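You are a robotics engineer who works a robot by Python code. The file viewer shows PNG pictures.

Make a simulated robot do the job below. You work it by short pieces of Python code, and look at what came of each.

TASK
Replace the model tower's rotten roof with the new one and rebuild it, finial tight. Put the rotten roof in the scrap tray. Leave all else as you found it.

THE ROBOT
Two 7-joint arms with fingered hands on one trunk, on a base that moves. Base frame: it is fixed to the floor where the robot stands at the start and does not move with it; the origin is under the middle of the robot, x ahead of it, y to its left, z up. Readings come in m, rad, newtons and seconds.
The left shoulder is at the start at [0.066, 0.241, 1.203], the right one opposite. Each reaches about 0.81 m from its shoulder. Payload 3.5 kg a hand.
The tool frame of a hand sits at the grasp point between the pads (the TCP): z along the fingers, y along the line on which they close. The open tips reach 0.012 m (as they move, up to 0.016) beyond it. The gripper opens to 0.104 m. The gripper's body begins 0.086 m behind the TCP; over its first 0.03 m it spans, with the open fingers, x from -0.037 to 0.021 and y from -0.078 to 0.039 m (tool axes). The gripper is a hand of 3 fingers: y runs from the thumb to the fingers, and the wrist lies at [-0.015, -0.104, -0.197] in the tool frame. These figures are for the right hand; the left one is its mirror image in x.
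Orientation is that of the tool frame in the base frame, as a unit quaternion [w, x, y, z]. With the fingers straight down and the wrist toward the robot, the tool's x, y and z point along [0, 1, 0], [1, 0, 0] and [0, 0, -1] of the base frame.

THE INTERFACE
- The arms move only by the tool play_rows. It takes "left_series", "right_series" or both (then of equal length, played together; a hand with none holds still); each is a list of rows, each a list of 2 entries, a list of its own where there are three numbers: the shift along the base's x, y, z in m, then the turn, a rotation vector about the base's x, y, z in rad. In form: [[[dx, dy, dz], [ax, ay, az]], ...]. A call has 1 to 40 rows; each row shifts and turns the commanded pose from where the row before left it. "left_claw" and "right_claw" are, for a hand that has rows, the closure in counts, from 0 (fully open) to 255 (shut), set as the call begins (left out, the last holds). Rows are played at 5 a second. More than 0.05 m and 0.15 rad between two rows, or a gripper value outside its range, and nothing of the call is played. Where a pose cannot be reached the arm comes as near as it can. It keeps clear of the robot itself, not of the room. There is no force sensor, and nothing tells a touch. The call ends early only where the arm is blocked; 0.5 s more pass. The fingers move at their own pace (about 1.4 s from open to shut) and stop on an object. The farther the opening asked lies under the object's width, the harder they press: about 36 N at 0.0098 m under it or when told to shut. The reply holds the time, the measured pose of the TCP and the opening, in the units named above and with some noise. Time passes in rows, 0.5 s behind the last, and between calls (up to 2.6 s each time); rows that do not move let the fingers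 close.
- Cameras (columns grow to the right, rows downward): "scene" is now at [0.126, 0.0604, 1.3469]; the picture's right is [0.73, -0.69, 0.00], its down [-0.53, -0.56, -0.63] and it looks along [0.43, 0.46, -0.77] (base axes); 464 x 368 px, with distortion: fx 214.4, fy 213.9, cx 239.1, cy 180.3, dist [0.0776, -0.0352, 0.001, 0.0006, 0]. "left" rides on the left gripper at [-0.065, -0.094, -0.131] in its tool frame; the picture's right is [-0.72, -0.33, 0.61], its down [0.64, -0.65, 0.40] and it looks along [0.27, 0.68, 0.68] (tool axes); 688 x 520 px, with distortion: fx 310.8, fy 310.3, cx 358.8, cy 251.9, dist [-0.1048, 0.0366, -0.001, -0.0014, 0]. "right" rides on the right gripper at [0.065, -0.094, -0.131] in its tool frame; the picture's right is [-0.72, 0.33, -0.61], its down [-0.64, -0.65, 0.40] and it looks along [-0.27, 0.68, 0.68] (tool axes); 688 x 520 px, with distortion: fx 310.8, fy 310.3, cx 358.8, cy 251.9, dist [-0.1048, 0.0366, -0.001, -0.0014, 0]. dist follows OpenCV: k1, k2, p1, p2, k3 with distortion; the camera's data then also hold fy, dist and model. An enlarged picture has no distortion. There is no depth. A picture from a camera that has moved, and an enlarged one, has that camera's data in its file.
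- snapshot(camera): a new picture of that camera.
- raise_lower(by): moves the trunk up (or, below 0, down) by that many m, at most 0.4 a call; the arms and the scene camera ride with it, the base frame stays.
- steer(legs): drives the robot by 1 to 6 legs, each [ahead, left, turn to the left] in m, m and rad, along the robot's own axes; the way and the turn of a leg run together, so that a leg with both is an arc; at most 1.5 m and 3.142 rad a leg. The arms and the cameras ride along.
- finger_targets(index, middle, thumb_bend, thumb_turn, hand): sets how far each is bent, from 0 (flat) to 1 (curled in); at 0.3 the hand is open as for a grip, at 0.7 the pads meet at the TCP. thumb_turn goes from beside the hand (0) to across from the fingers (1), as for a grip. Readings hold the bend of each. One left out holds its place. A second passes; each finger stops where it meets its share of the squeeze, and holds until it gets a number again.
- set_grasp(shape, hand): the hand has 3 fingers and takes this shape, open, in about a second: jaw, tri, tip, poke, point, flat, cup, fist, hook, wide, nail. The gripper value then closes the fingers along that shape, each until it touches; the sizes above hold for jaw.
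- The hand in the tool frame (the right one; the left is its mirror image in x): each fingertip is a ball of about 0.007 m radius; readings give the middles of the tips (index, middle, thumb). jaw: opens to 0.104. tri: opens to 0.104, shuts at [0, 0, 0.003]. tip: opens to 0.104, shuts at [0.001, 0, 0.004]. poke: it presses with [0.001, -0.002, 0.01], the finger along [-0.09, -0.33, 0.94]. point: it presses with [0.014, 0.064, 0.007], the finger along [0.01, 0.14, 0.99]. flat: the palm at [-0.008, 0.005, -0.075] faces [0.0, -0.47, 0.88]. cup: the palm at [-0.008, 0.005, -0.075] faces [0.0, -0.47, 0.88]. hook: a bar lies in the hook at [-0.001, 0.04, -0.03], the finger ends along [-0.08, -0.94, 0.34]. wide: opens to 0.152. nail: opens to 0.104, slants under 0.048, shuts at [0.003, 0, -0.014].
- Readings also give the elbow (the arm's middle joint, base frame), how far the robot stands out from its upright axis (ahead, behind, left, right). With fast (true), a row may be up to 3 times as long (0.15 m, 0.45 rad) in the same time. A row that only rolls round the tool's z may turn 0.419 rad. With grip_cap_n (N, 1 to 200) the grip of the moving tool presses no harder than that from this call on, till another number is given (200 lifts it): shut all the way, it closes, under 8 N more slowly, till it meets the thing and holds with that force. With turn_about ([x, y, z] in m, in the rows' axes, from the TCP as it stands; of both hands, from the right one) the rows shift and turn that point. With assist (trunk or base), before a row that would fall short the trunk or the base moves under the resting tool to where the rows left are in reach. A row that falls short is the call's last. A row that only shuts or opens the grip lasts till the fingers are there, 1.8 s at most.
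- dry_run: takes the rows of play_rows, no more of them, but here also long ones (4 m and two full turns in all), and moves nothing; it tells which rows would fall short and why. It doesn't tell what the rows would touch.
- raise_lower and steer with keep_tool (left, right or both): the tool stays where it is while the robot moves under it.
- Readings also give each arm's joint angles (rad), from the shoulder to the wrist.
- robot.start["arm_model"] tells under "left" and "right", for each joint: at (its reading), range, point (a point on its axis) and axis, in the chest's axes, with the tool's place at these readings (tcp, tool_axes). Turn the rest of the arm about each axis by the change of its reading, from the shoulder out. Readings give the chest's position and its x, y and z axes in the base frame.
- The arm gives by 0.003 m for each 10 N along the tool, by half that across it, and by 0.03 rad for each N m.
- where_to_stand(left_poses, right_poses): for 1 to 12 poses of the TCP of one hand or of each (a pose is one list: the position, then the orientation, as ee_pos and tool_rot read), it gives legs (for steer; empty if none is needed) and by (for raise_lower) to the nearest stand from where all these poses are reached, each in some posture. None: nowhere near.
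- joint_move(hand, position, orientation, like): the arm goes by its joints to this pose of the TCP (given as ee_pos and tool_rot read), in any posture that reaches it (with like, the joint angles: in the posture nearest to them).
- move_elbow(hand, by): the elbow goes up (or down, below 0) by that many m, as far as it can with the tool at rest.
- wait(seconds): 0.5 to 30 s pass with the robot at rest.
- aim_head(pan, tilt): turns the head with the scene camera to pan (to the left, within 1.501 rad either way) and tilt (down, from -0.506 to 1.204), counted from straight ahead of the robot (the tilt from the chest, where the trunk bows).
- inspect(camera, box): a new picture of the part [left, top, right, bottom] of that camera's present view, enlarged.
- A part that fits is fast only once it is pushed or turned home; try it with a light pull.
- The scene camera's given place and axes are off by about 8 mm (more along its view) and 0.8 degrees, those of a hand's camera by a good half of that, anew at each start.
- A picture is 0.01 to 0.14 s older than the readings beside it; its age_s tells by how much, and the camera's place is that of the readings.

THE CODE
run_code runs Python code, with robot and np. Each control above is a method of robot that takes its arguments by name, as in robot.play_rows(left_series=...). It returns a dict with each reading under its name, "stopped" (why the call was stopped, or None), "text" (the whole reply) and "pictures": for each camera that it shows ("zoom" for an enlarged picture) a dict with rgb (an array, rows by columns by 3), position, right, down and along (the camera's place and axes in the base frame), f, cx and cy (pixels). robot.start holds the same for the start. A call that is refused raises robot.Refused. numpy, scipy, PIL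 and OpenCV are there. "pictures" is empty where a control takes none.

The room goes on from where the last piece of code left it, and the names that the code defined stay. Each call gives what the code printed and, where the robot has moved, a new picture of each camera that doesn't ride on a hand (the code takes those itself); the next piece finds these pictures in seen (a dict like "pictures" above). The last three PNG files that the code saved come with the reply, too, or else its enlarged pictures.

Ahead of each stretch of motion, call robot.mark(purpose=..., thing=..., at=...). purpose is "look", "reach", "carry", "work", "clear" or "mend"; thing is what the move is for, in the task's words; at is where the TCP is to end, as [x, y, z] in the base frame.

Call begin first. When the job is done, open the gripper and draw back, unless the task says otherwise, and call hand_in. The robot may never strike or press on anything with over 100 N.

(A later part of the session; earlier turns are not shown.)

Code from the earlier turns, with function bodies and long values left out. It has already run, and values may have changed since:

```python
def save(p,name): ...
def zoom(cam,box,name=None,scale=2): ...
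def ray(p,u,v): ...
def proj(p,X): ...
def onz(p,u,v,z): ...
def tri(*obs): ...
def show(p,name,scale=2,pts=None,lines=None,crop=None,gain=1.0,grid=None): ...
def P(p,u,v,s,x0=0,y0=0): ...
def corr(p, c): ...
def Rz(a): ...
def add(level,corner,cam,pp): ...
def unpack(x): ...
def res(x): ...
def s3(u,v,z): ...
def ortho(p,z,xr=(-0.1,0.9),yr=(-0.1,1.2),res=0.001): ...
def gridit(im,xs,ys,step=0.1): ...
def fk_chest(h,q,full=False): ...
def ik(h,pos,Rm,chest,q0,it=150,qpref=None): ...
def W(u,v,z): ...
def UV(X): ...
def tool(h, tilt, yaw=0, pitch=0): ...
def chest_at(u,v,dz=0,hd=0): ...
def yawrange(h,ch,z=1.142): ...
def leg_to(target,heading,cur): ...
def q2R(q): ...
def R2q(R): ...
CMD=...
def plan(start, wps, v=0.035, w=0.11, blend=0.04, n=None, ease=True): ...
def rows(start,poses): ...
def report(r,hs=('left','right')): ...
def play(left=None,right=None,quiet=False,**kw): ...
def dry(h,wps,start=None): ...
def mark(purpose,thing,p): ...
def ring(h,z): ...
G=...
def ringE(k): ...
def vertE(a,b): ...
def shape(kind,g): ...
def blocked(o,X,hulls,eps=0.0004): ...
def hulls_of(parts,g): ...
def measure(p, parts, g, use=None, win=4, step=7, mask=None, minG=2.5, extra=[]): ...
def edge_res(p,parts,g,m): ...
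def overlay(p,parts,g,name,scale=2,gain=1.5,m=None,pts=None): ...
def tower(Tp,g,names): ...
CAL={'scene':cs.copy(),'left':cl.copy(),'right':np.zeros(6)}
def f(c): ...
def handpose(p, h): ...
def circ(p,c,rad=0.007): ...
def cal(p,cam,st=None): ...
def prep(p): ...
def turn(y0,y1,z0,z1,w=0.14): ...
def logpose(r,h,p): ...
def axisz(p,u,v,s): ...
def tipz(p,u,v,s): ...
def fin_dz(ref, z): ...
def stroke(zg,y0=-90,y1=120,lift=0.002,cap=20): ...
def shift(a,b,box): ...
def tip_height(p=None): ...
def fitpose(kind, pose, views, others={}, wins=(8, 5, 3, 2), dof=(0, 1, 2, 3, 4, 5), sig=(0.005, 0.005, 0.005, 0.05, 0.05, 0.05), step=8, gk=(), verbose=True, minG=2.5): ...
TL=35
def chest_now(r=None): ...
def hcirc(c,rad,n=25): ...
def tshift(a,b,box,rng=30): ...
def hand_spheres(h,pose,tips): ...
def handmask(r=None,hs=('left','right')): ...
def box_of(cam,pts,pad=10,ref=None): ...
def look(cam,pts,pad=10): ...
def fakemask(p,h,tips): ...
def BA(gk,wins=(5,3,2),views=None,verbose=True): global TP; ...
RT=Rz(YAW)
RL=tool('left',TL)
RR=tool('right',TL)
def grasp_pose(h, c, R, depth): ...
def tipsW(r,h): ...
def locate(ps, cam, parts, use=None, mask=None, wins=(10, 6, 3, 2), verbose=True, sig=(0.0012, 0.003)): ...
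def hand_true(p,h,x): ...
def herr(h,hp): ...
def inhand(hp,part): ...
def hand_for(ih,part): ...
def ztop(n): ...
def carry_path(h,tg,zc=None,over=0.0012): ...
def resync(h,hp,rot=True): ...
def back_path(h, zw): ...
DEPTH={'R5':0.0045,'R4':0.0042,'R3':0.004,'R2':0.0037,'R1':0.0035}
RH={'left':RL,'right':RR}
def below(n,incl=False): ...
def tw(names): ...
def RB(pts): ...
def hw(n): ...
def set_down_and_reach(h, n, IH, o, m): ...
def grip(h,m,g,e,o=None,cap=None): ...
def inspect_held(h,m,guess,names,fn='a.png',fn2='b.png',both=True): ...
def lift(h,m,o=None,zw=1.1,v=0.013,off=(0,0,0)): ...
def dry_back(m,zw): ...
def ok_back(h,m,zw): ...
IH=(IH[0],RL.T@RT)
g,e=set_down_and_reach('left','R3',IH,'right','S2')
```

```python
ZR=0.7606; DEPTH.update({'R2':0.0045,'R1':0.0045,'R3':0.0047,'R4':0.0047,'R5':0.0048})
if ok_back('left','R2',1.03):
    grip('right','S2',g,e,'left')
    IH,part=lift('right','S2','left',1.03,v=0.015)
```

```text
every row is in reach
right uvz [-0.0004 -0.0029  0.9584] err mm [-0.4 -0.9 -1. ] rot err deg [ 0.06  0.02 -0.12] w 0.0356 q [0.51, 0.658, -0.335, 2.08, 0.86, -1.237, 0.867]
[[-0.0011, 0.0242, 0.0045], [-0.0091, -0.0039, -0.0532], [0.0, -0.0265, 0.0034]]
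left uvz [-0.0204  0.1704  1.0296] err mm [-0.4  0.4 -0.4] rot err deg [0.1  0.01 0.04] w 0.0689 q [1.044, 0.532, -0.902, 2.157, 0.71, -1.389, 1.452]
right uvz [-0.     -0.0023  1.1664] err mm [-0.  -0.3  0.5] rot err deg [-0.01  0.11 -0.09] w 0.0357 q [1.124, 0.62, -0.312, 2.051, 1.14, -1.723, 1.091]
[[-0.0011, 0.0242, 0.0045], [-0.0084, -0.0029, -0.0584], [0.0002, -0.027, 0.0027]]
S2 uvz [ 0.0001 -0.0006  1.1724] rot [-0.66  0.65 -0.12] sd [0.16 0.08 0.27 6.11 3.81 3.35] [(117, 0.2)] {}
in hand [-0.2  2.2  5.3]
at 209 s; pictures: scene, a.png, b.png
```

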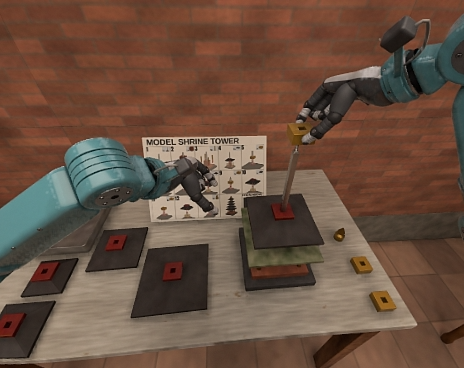

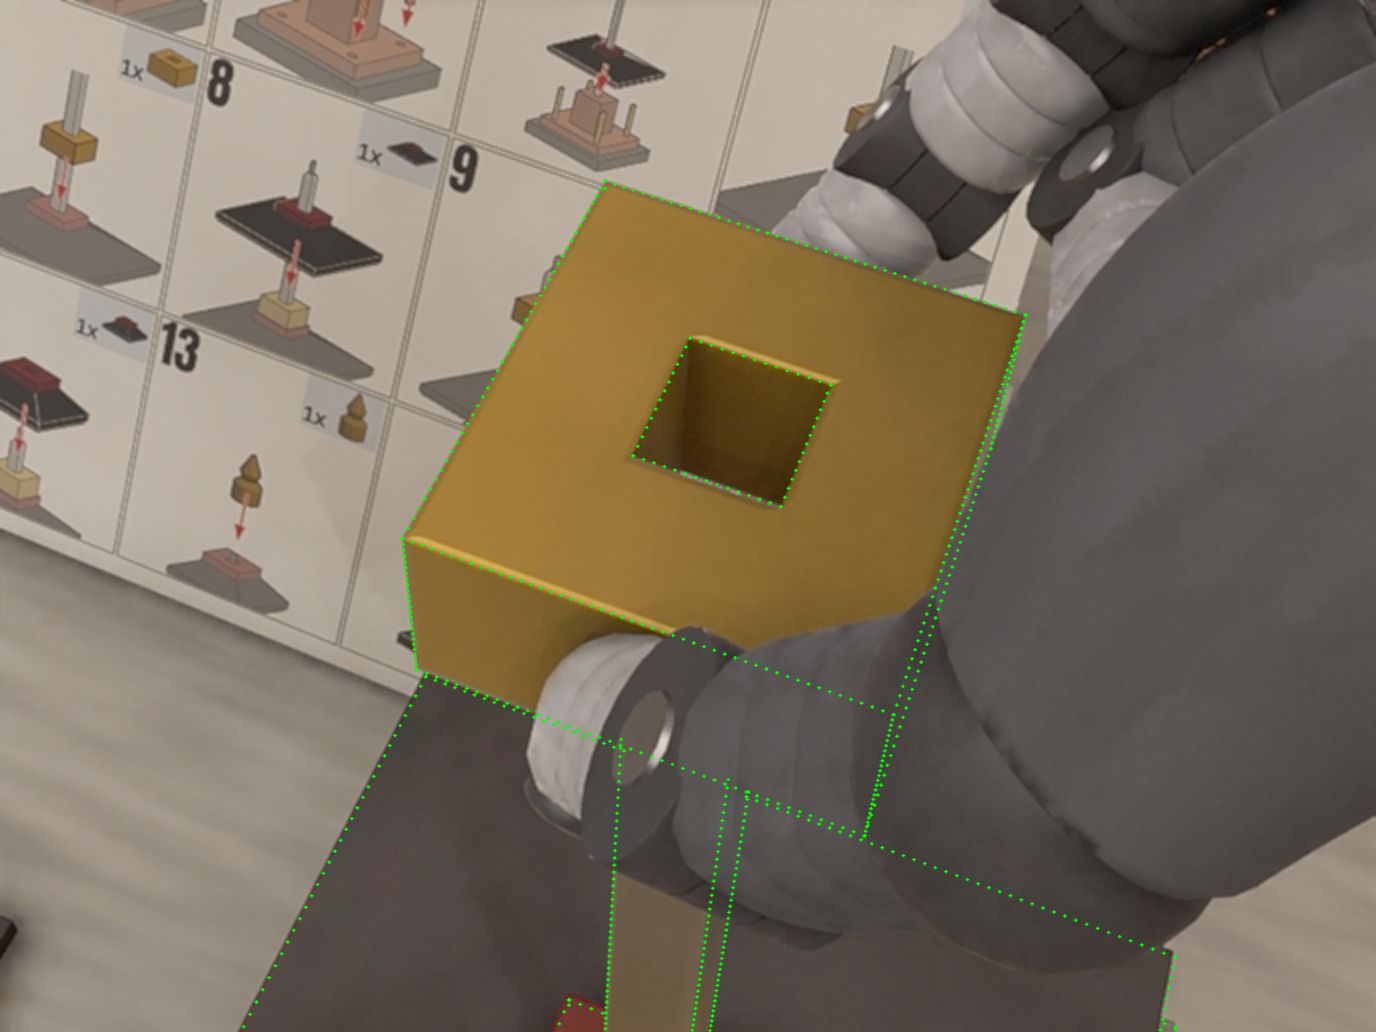

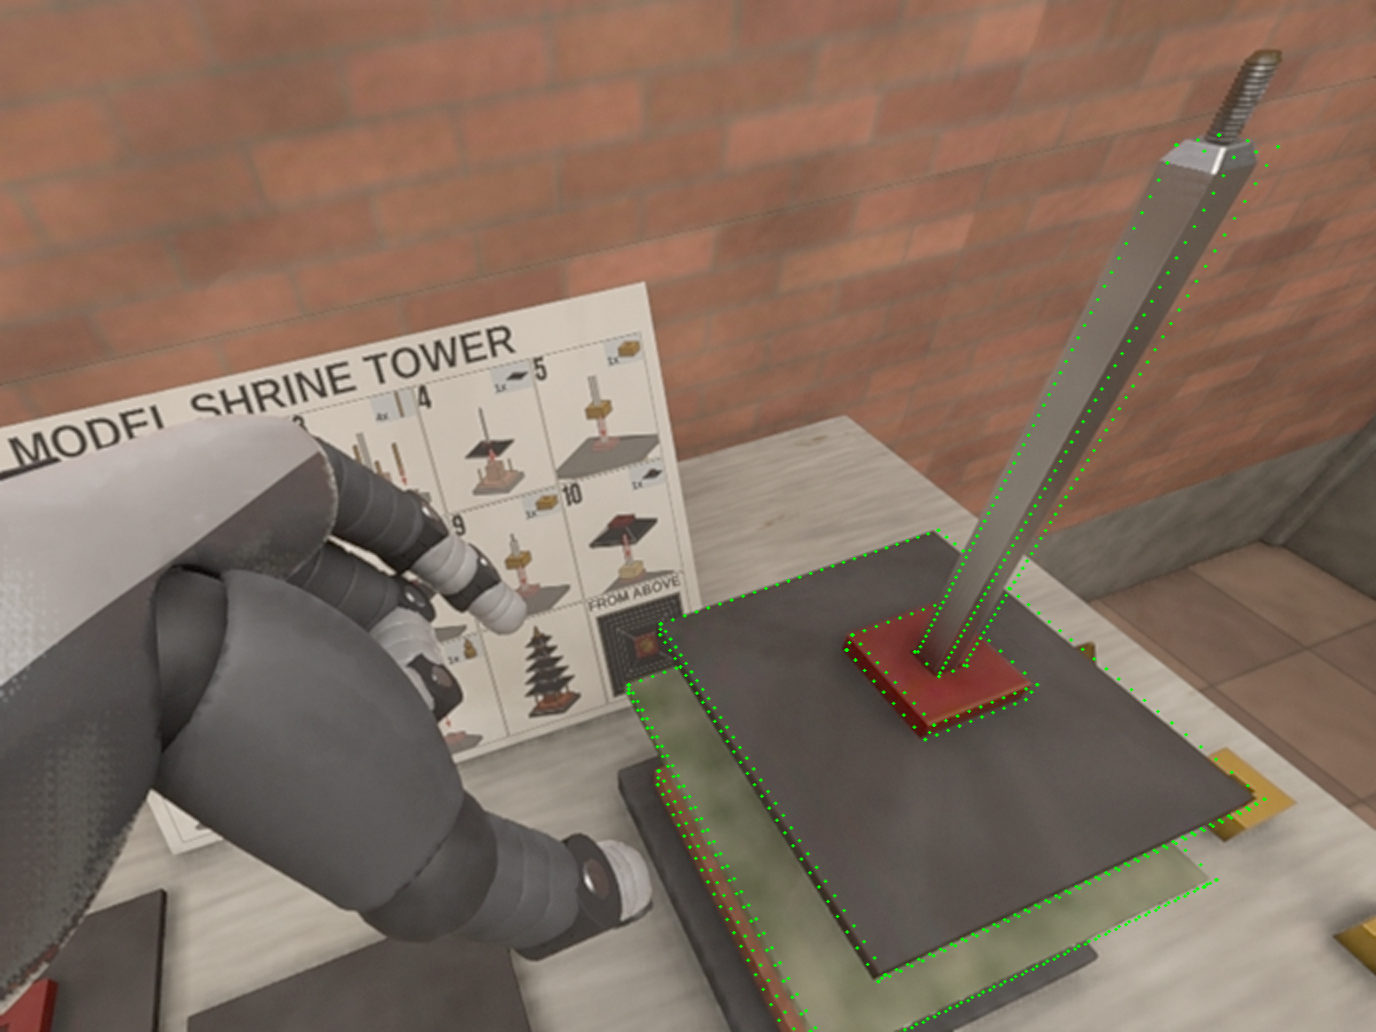

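```python
g,e=set_down_and_reach('right','S2',IH,'left','R2')
```

```text
left uvz [0.0008 0.0028 0.9414] err mm [0.8 0.8 0.2] rot err deg [ 0.27 -0.05 -0.04] w 0.0689 q [1.016, 0.047, -1.159, 1.634, 0.347, -1.213, 1.532]
right uvz [-0.055  -0.172   0.7356] err mm [-0.2  0.1  0.4] rot err deg [ 0.19 -0.16 -0.17] w 0.036 q [0.045, 0.482, 0.176, 1.473, 1.243, -0.984, -0.257]
locate left [ 0.48  0.18  0.16 -0.73  1.84  0.85] 237 0.32
left true err (array([ 1.1 , -0.52,  0.66]), array([ 0.18,  0.02, -0.16]))
S2 uvz [-0.0553 -0.1701  0.7425] rot [-0.14  0.21 -0.18] sd [0.2  0.1  0.33 7.56 4.17 4.11] [(107, 0.27)] {}
at 213 s; pictures: scene, a.png, b.png
```

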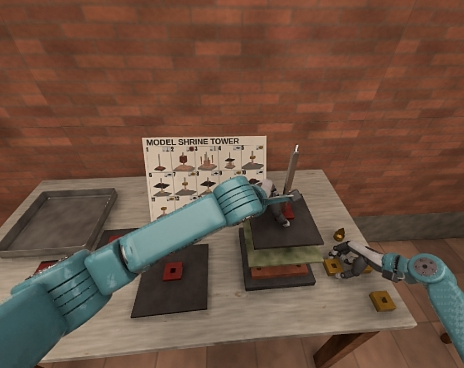

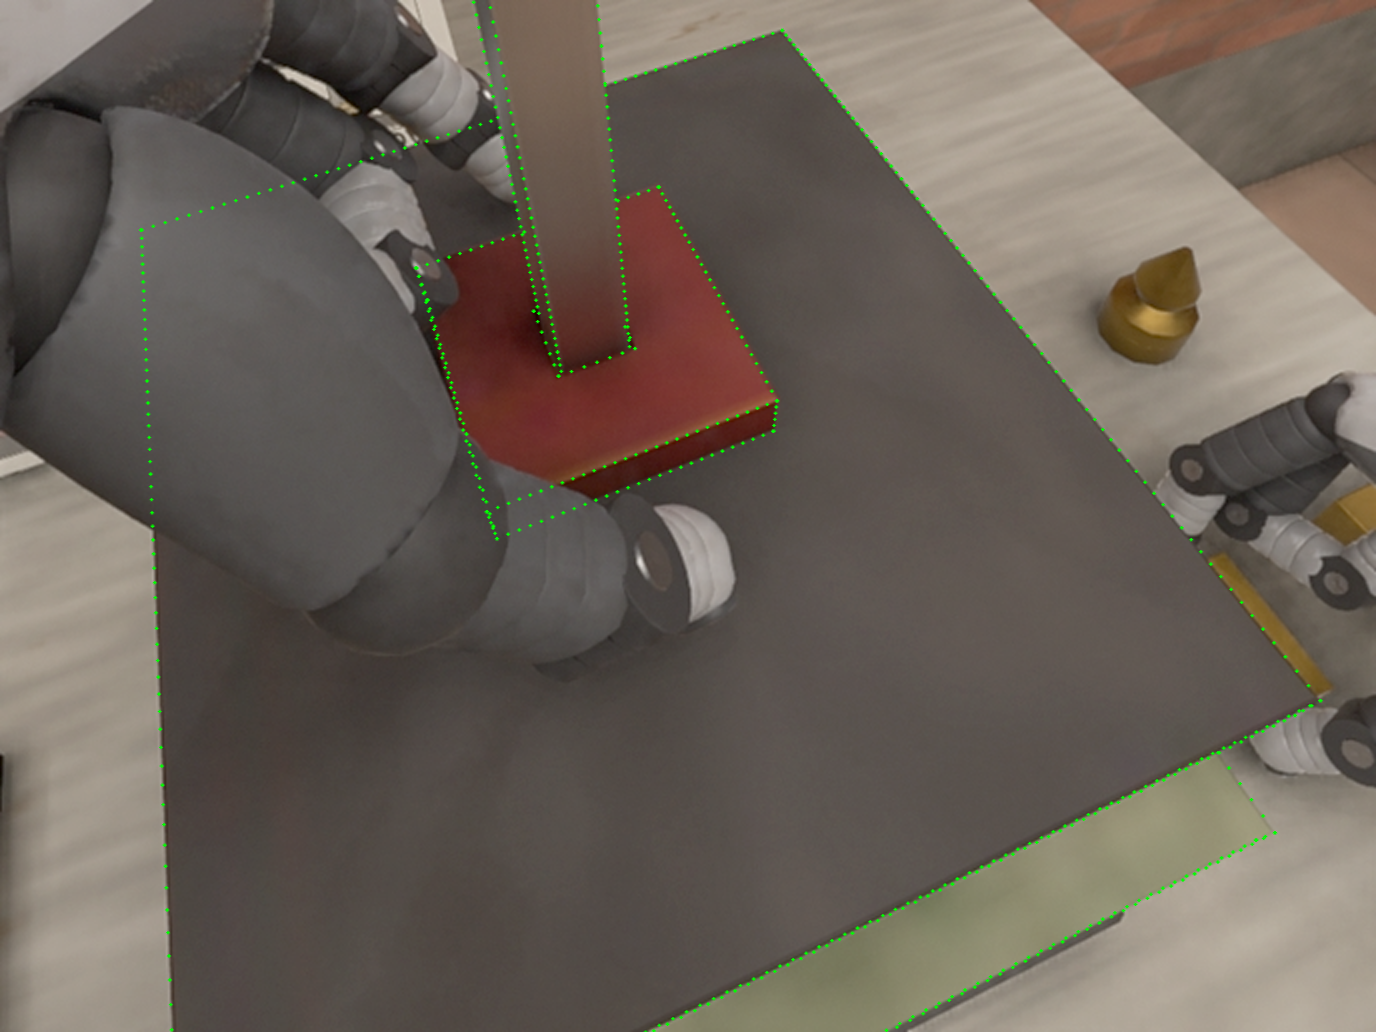

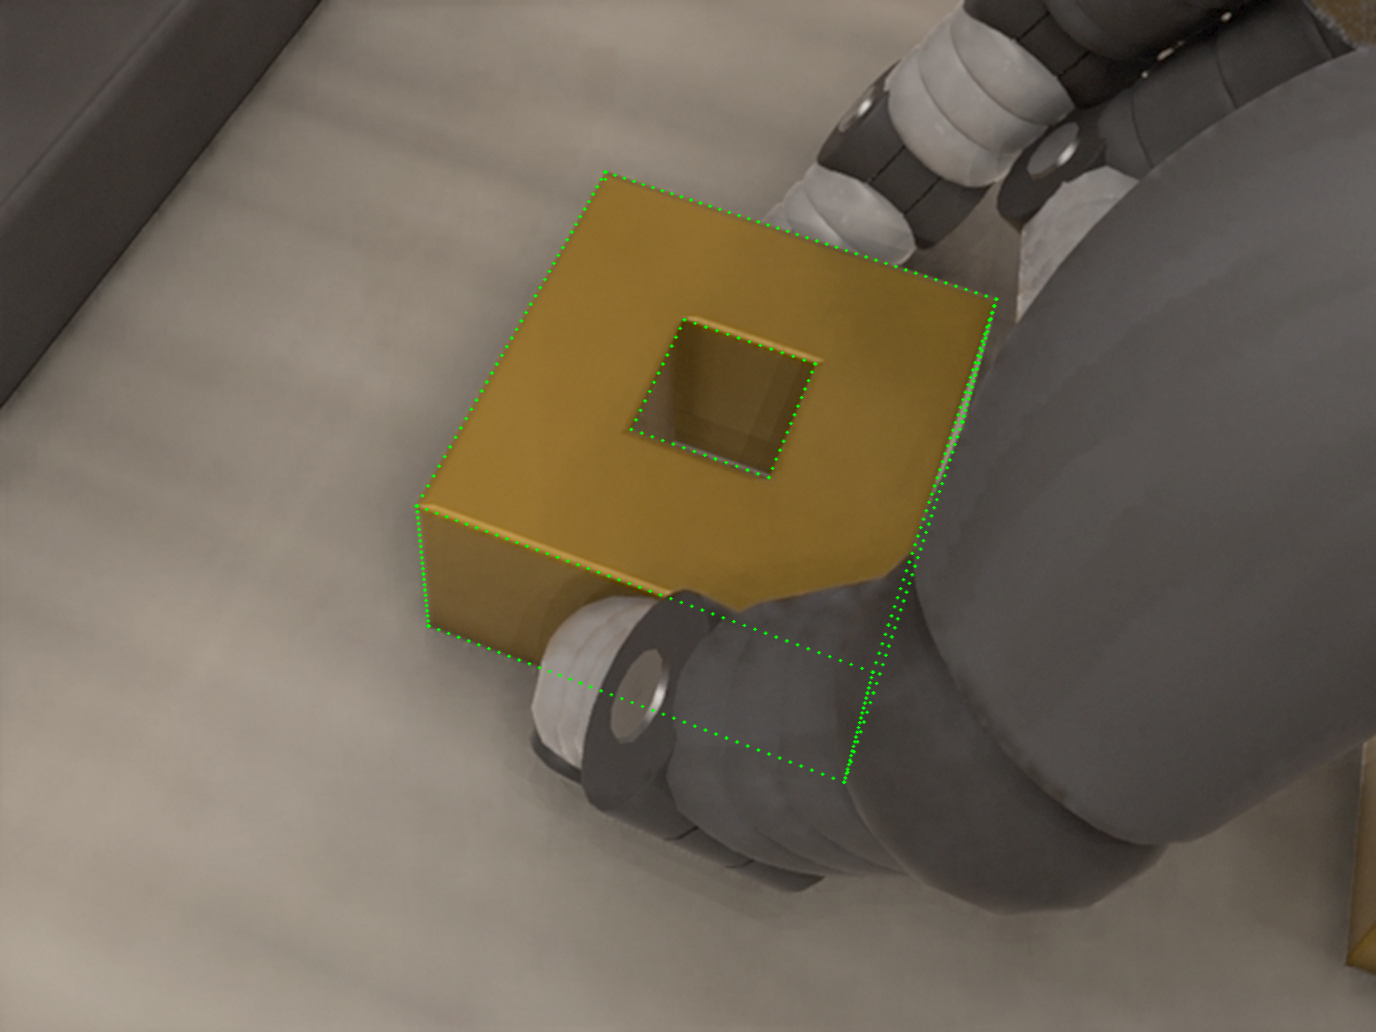

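```python
if ok_back('right','S1',0.99):
    grip('left','R2',g,np.array([0.0012,-0.0003,0.0007]),'right',cap=30)
    IH,part=lift('left','R2','right',0.99,v=0.015)
```

```text
every row is in reach
left uvz [0.001  0.0021 0.9424] err mm [ 2.2 -0.2  1.9] rot err deg [-0.04 -0.41  0.  ] w 0.0363 q [1.014, 0.051, -1.159, 1.642, 0.344, -1.211, 1.534]
[[0.001, 0.0263, 0.0041], [0.0086, -0.0043, -0.0528], [-0.0001, -0.0285, 0.003]]
left uvz [-0.0014  0.0038  1.1867] err mm [-1.4  1.8 -0.7] rot err deg [ 0.27 -0.05 -0.04] w 0.0358 q [1.611, -0.019, -1.005, 1.607, 0.841, -1.541, 1.599]
right uvz [-0.019  -0.1791  0.9924] err mm [1.  0.9 2.4] rot err deg [ 0.19 -0.16 -0.17] w 0.056 q [0.323, 0.777, 0.248, 1.904, 1.276, -1.414, 0.393]
[[0.001, 0.0263, 0.0041], [0.0089, -0.0033, -0.0577], [0.0009, -0.0288, 0.0025]]
R2 uvz [-0.0014  0.0026  1.1867] rot [0.53 0.01 0.24] sd [0.09 0.1  0.12 1.79 1.68 1.13] [(205, 0.28)] {}
in hand [-0.3 -1.5 -0.2]
at 221 s; pictures: scene, a.png, b.png
```

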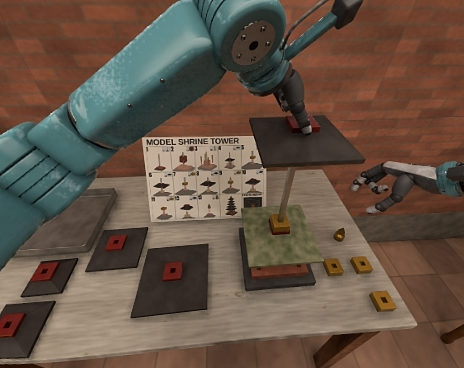

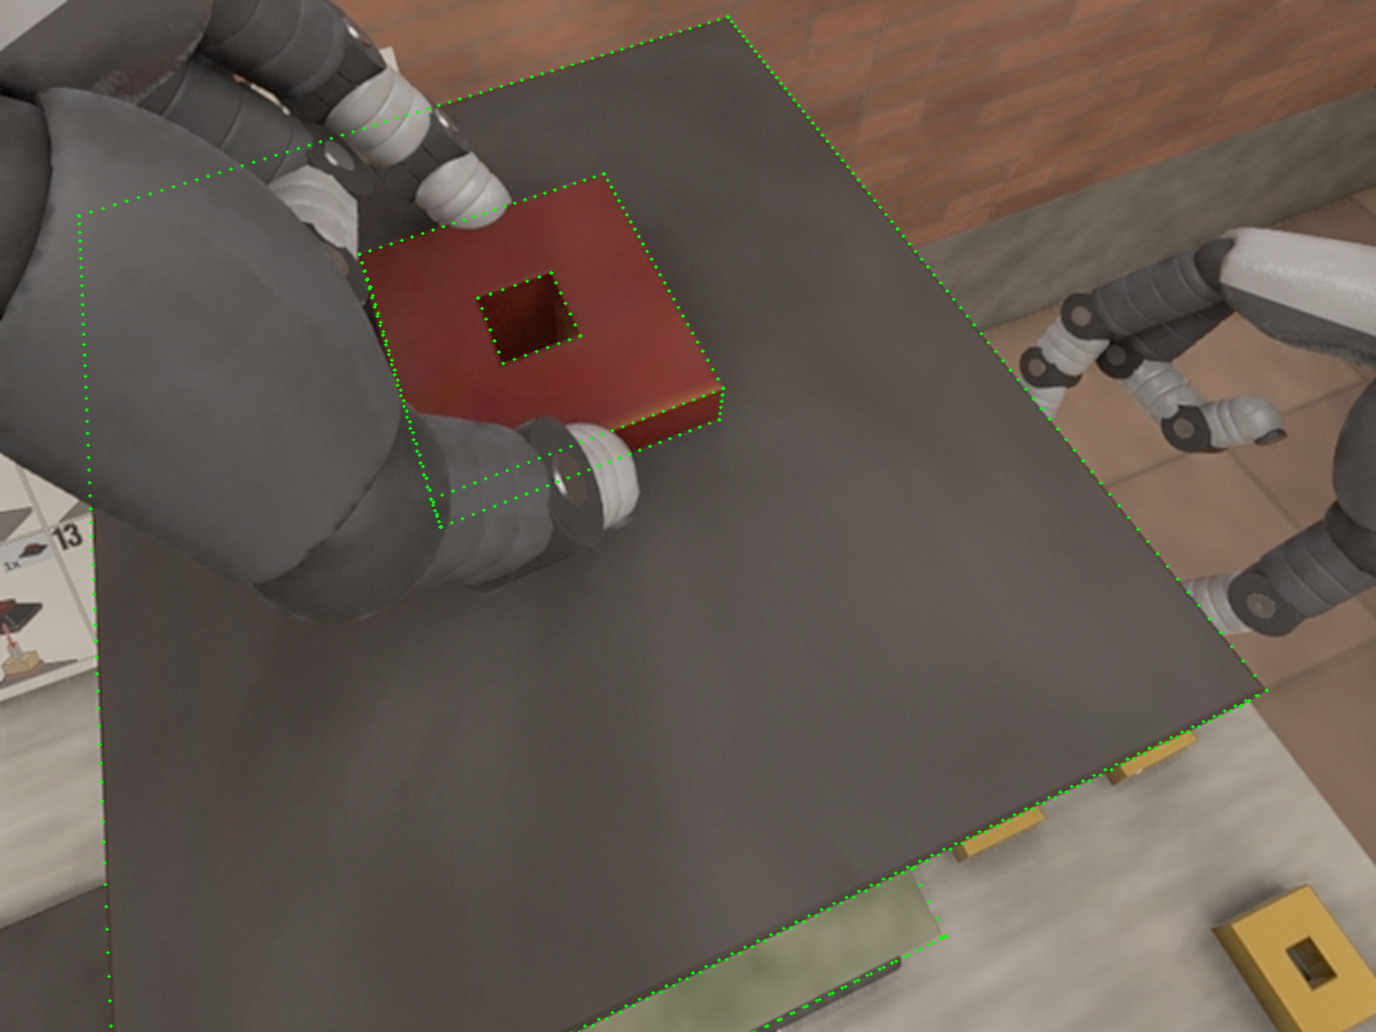

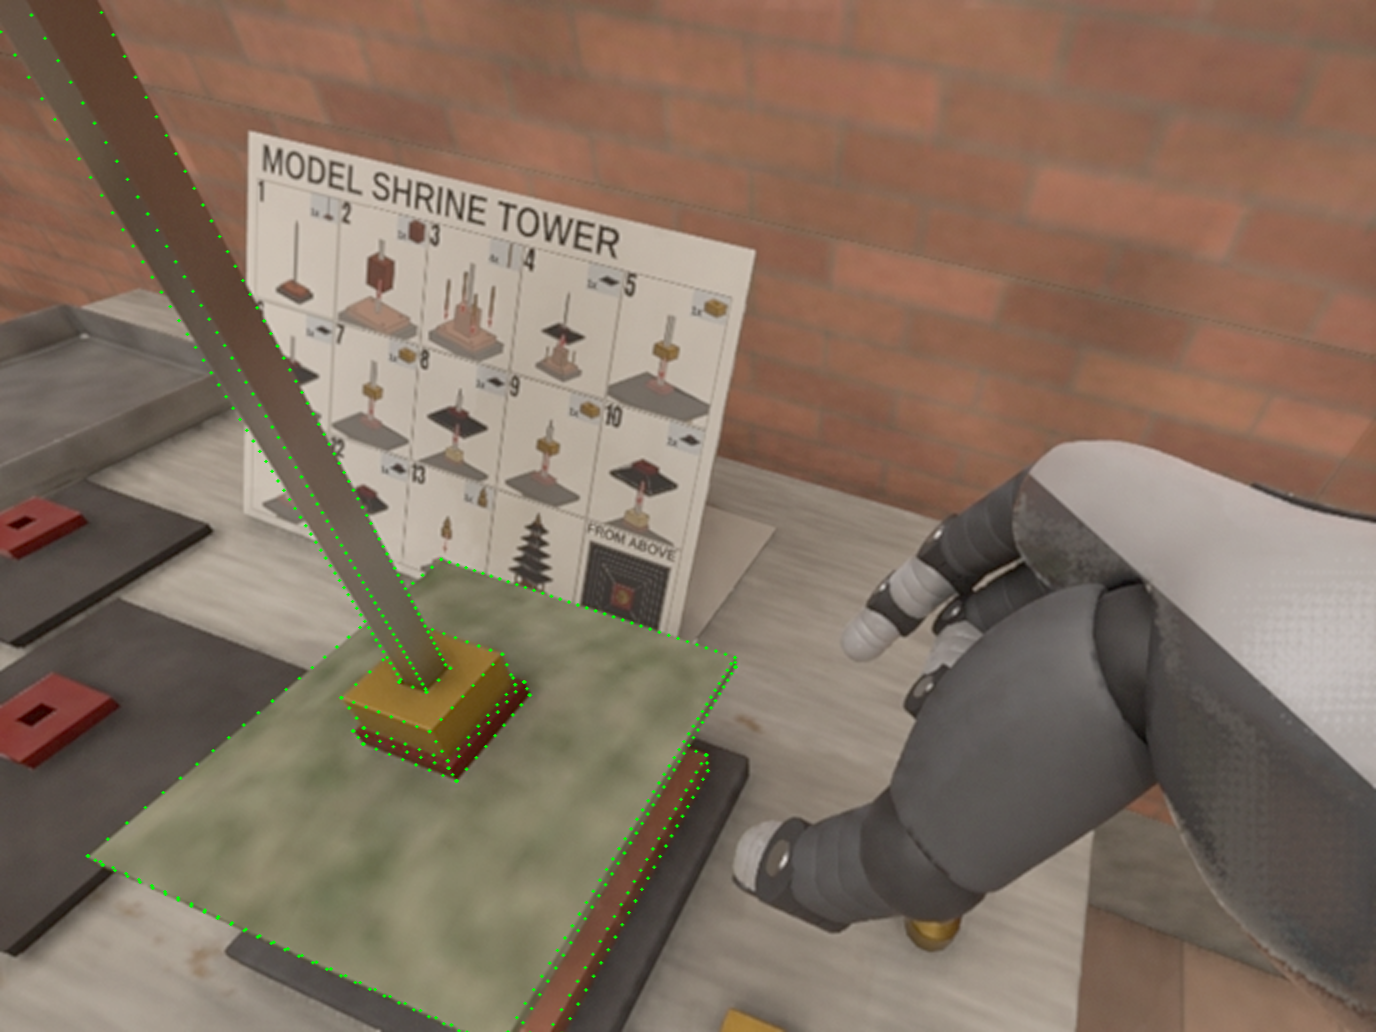

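```python
IH=(IH[0],RL.T@RT)
g,e=set_down_and_reach('left','R2',IH,'right','S1')
```

```text
left uvz [-0.1089  0.4994  0.7613] err mm [ 0.8 -0.1  1.7] rot err deg [ 0.03 -0.09 -0.03] w 0.0357 q [0.073, 1.283, -0.707, 1.682, 2.414, -0.208, -0.634]
right uvz [-0.0005 -0.0036  0.8972] err mm [-0.5 -1.6 -0.5] rot err deg [ 0.15 -0.05 -0.21] w 0.056 q [0.339, 0.464, -0.208, 1.988, 0.756, -1.211, 0.632]
locate right [ 0.76 -1.34 -0.89  0.17 -0.13  1.85] 192 0.19
right true err (array([-0.38, -0.16,  0.25]), array([ 0.11, -0.08, -0.12]))
R2 uvz [-0.111   0.4983  0.7607] rot [ 0.26 -0.04 -0.03] sd [0.09 0.1  0.12 1.82 1.69 1.14] [(201, 0.19)] {}
at 226 s; pictures: scene, a.png, b.png
```

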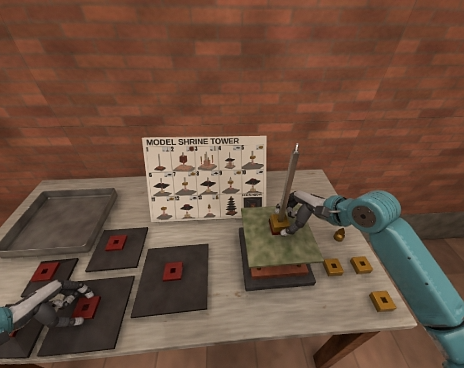

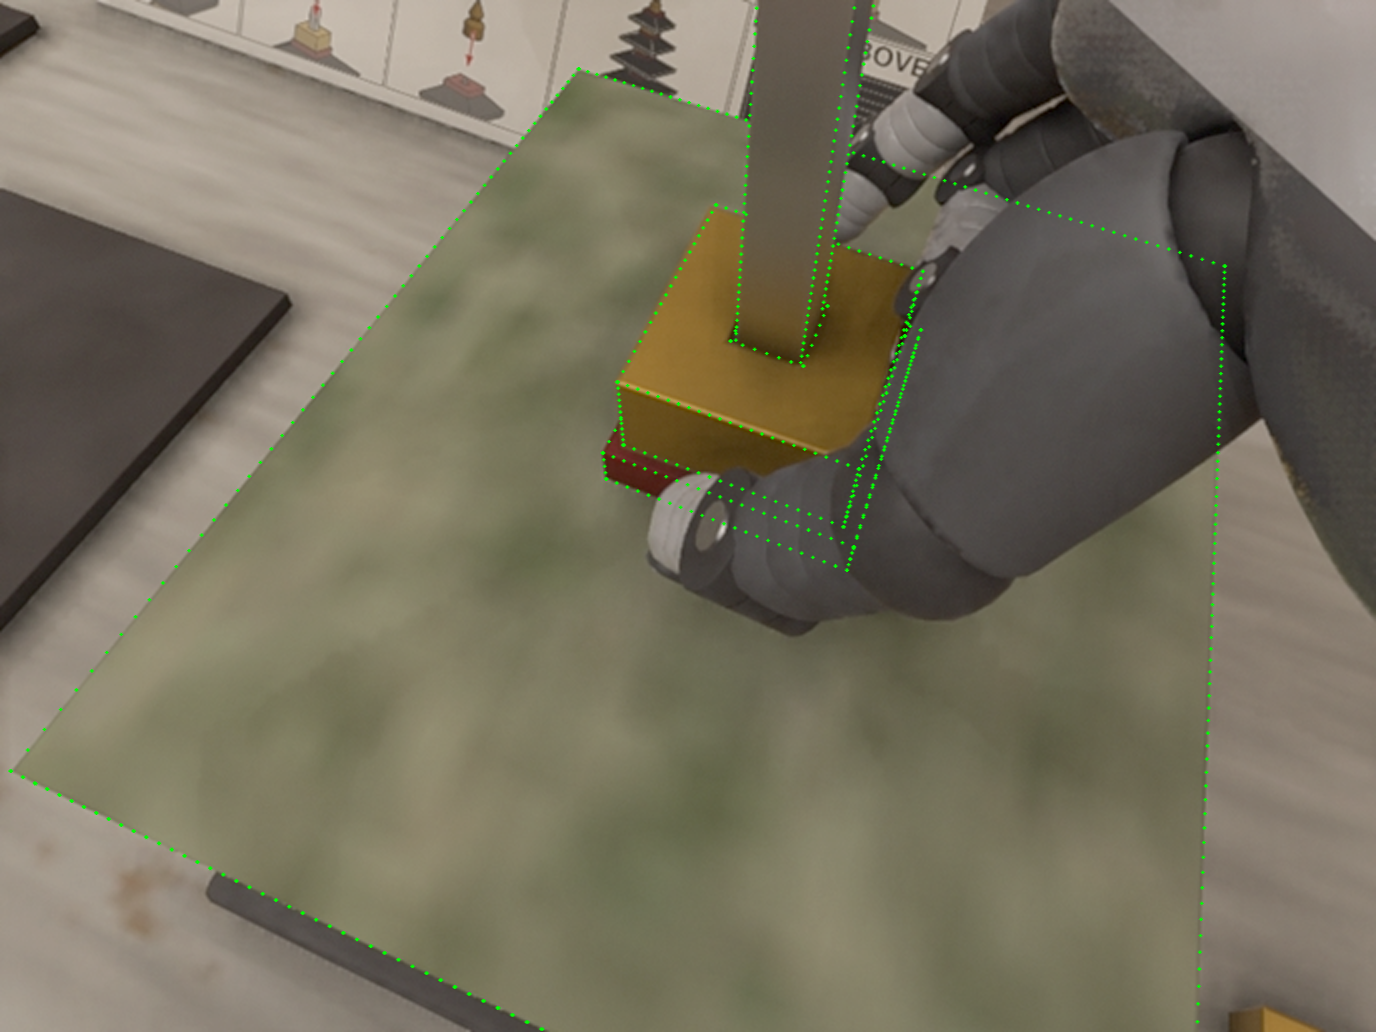

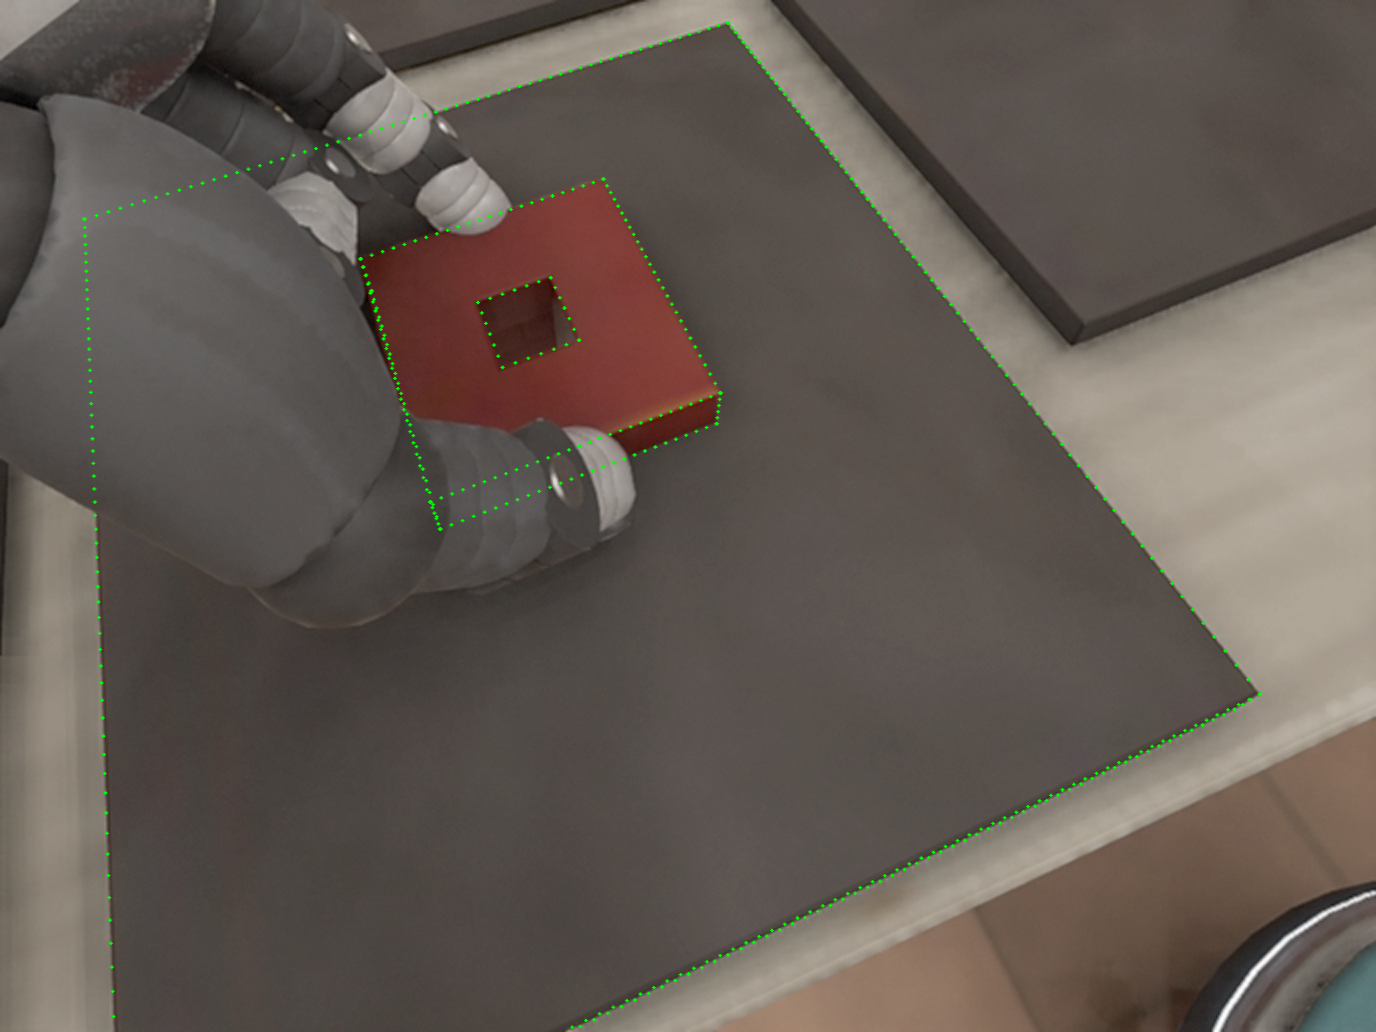

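```python
if ok_back('left','R1',0.99):
    grip('right','S1',g,e,'left')
    IH,part=lift('right','S1','left',0.99,v=0.016)
    IHS=IH
for yw in (0,90):
    tp_=(W(0.2,0.70,0.765),tool('left',TL,yw))
    print(yw); dry('left',[(W(0,0.2,1.19),RL),(W(0.1,0.55,1.0),tool('left',TL,yw/2)),(tp_[0]+[0,0,0.08],tp_[1]),tp_])
    r=robot.where_to_stand(left_poses=[[list(map(float,tp_[0]+[0,0,d])),R2q(tp_[1])] if False else list(map(float,tp_[0]+[0,0,d]))+R2q(tp_[1]) for d in (0,0.08)]); print(r['text'])
```

```text
every row is in reach
right uvz [-0.0005 -0.0035  0.8973] err mm [-0.5 -1.5 -0.4] rot err deg [ 0.03 -0.18 -0.01] w 0.0361 q [0.339, 0.464, -0.208, 1.99, 0.756, -1.211, 0.632]
[[-0.0015, 0.0238, 0.0038], [-0.0085, -0.0026, -0.054], [0.0001, -0.0277, 0.0031]]
left uvz [-0.0213  0.1719  0.9897] err mm [-1.3  1.9 -0.3] rot err deg [ 0.18  0.02 -0.13] w 0.0674 q [0.99, 0.581, -0.983, 2.14, 0.639, -1.271, 1.468]
right uvz [-0.0015 -0.003   1.1668] err mm [-1.5 -0.9  0.9] rot err deg [ 0.08 -0.01 -0.03] w 0.0365 q [1.119, 0.604, -0.298, 2.056, 1.129, -1.74, 1.087]
[[-0.0001, 0.0249, 0.0039], [-0.0083, -0.002, -0.0592], [-0.0006, -0.0262, 0.0034]]
S1 uvz [-0.0009 -0.0005  1.1704] rot [-1.1   0.47  0.88] sd [0.17 0.08 0.29 6.22 3.72 3.47] [(109, 0.17)] {}
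in hand [1.1 2.6 4.3]
0
left hand would fall short: row 3, 4 (row 3: the arm is stretched; short by 0.155 m and 0.0 rad; no clear posture reaches the last pose from here; it does with the base 0.1 m ahead and 0.0 to the left and the trunk moved by -0.3; with assist the robot looks for a place from which the rows are in reach)
left fingertips at the last pose, as now bent (base frame): [[0.415, 1.121, 0.762], [0.362, 1.142, 0.799], [0.337, 1.097, 0.763]]
legs: [[0.15, 0.225, 0.0]]
by: -0.1
90
left hand would fall short: row 4 (row 4: the arm is stretched; short by 0.079 m and 0.0 rad; the last pose is in reach with the trunk moved by -0.15 m; with assist the robot looks for a place from which the rows are in reach)
left fingertips at the last pose, as now bent (base frame): [[0.365, 1.15, 0.762], [0.344, 1.097, 0.799], [0.39, 1.072, 0.763]]
legs: []
by: -0.3
at 234 s; pictures: scene, a.png, b.png
```

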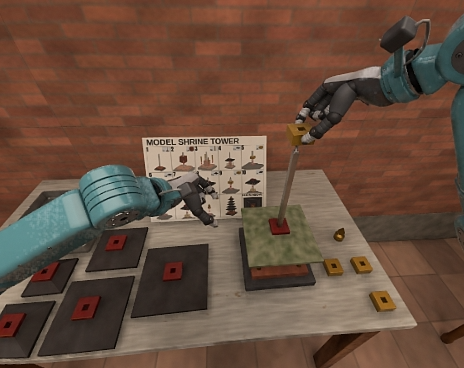

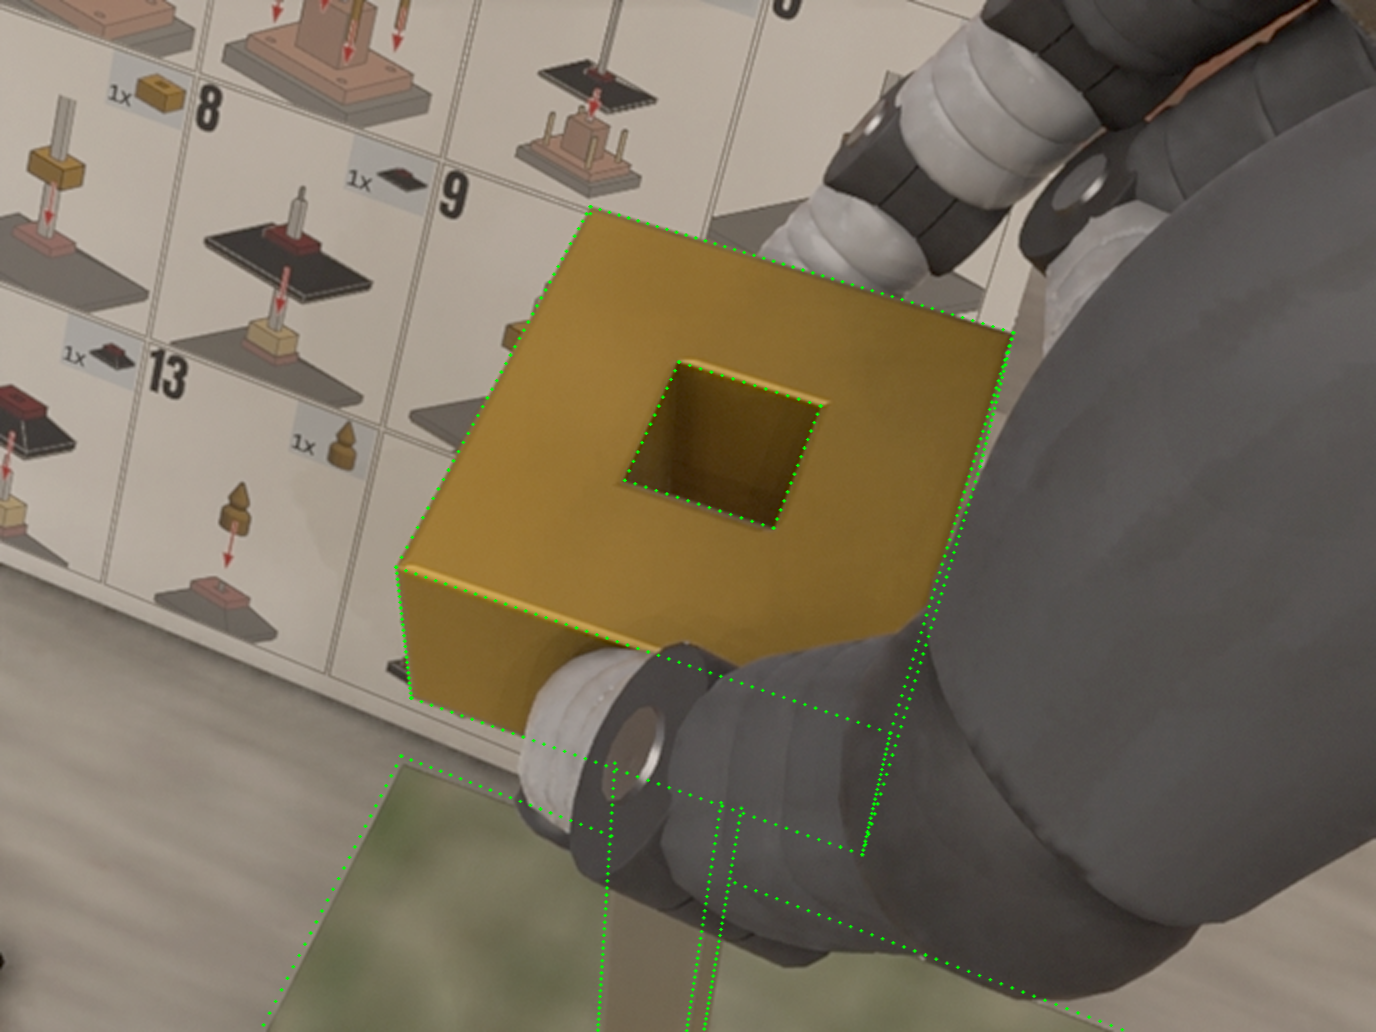

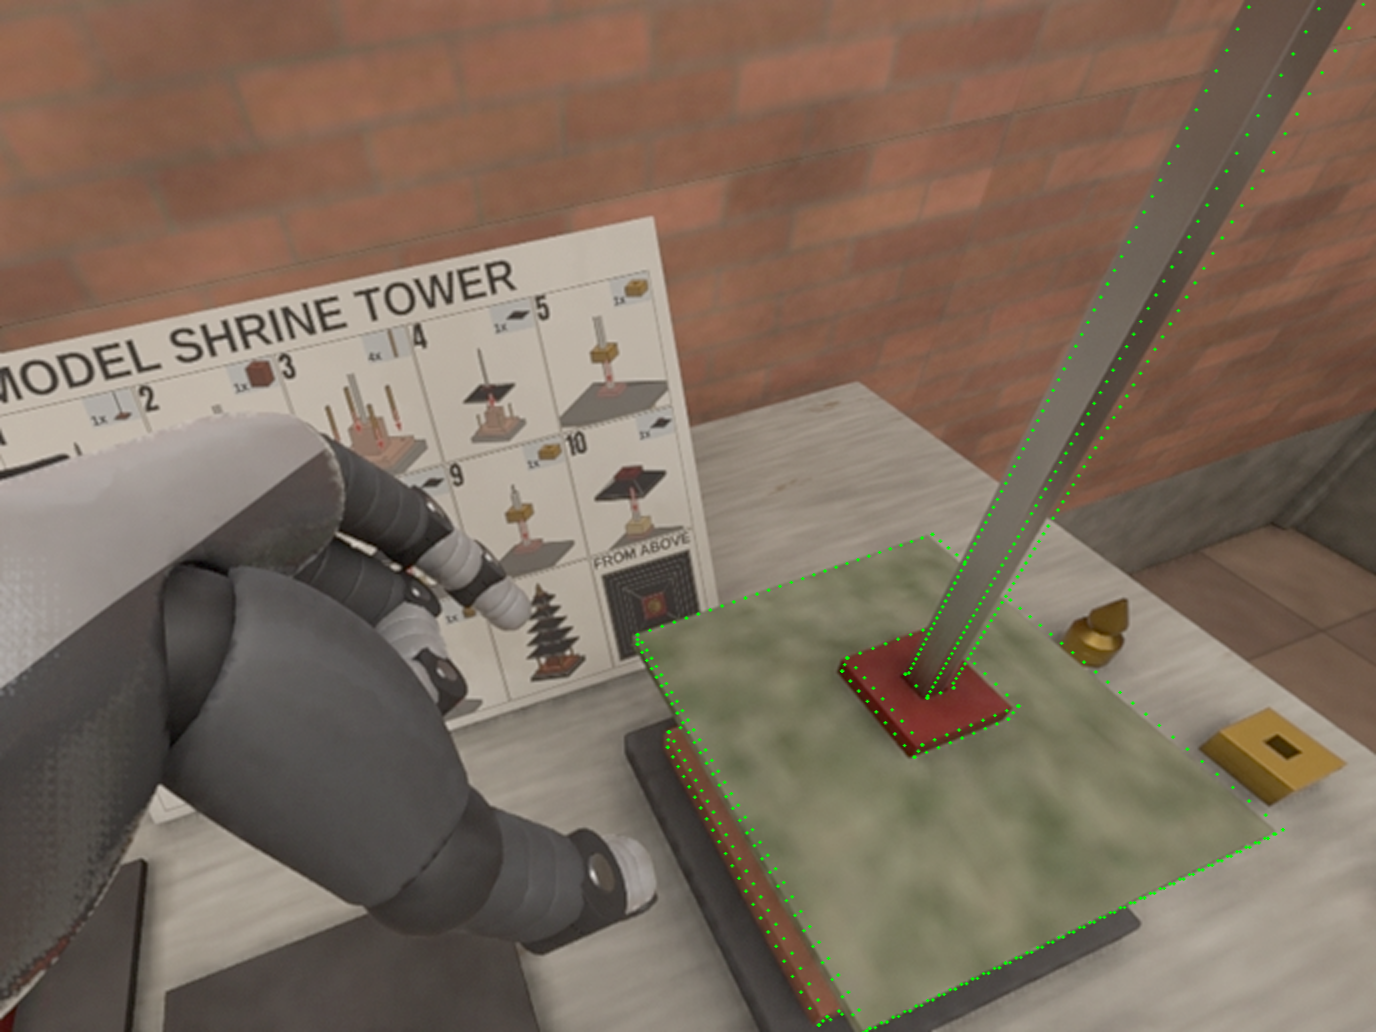

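```python
WAITR=(W(-0.02,-0.19,1.09),RR)
g=grasp_pose('left',W(0,0,ztop('R1')),RL,0.004)
mark('reach','rotten roof',g[0])
r=play(right=plan(CMD['right'],[(W(0,-0.07,1.166),RR),WAITR],v=0.03),left=plan(CMD['left'],[(g[0]+RT@[0,0.02,0.035],RL),g],v=0.024,blend=0.03))
def check_at_tower(o,m):
    hm=handmask(); P_=tw(below(m,True)); p=look(o,RB(np.r_[ring(0.08,ztop(m)-0.04),ring(0.035,ztop(m)+0.03)]),4)
    x=locate([p],o,P_,mask=hm); hp=hand_true(p,o,x); e=herr(o,hp); print(o,'true err',e); overlay(corr(p,CAL[o]+x),P_,G,'a.png'); return e[0]/1000
e=check_at_tower('left','R1')
p=look('right',RB(np.r_[ring(0.1,0.74),ring(0.03,0.95)]),4); overlay(cal(p,'right'),tw(below('R1',True)),G,'b.png')
```

```text
left uvz [-0.0009  0.0042  0.8793] err mm [-0.9  2.2 -0.7] rot err deg [ 0.18  0.02 -0.13] w 0.0674 q [0.922, 0.058, -1.21, 1.543, 0.258, -1.068, 1.545]
right uvz [-0.0204 -0.1911  1.0902] err mm [-0.4 -1.1  0.2] rot err deg [ 0.06  0.02 -0.12] w 0.0365 q [0.578, 0.894, 0.23, 1.894, 1.389, -1.592, 0.539]
locate left [ 0.02 -0.69  0.19 -0.84  1.64  0.96] 194 0.28
left true err (array([-0.8 ,  0.65,  0.38]), array([ 0.19,  0.02, -0.16]))
at 236 s; pictures: scene, a.png, b.png
```

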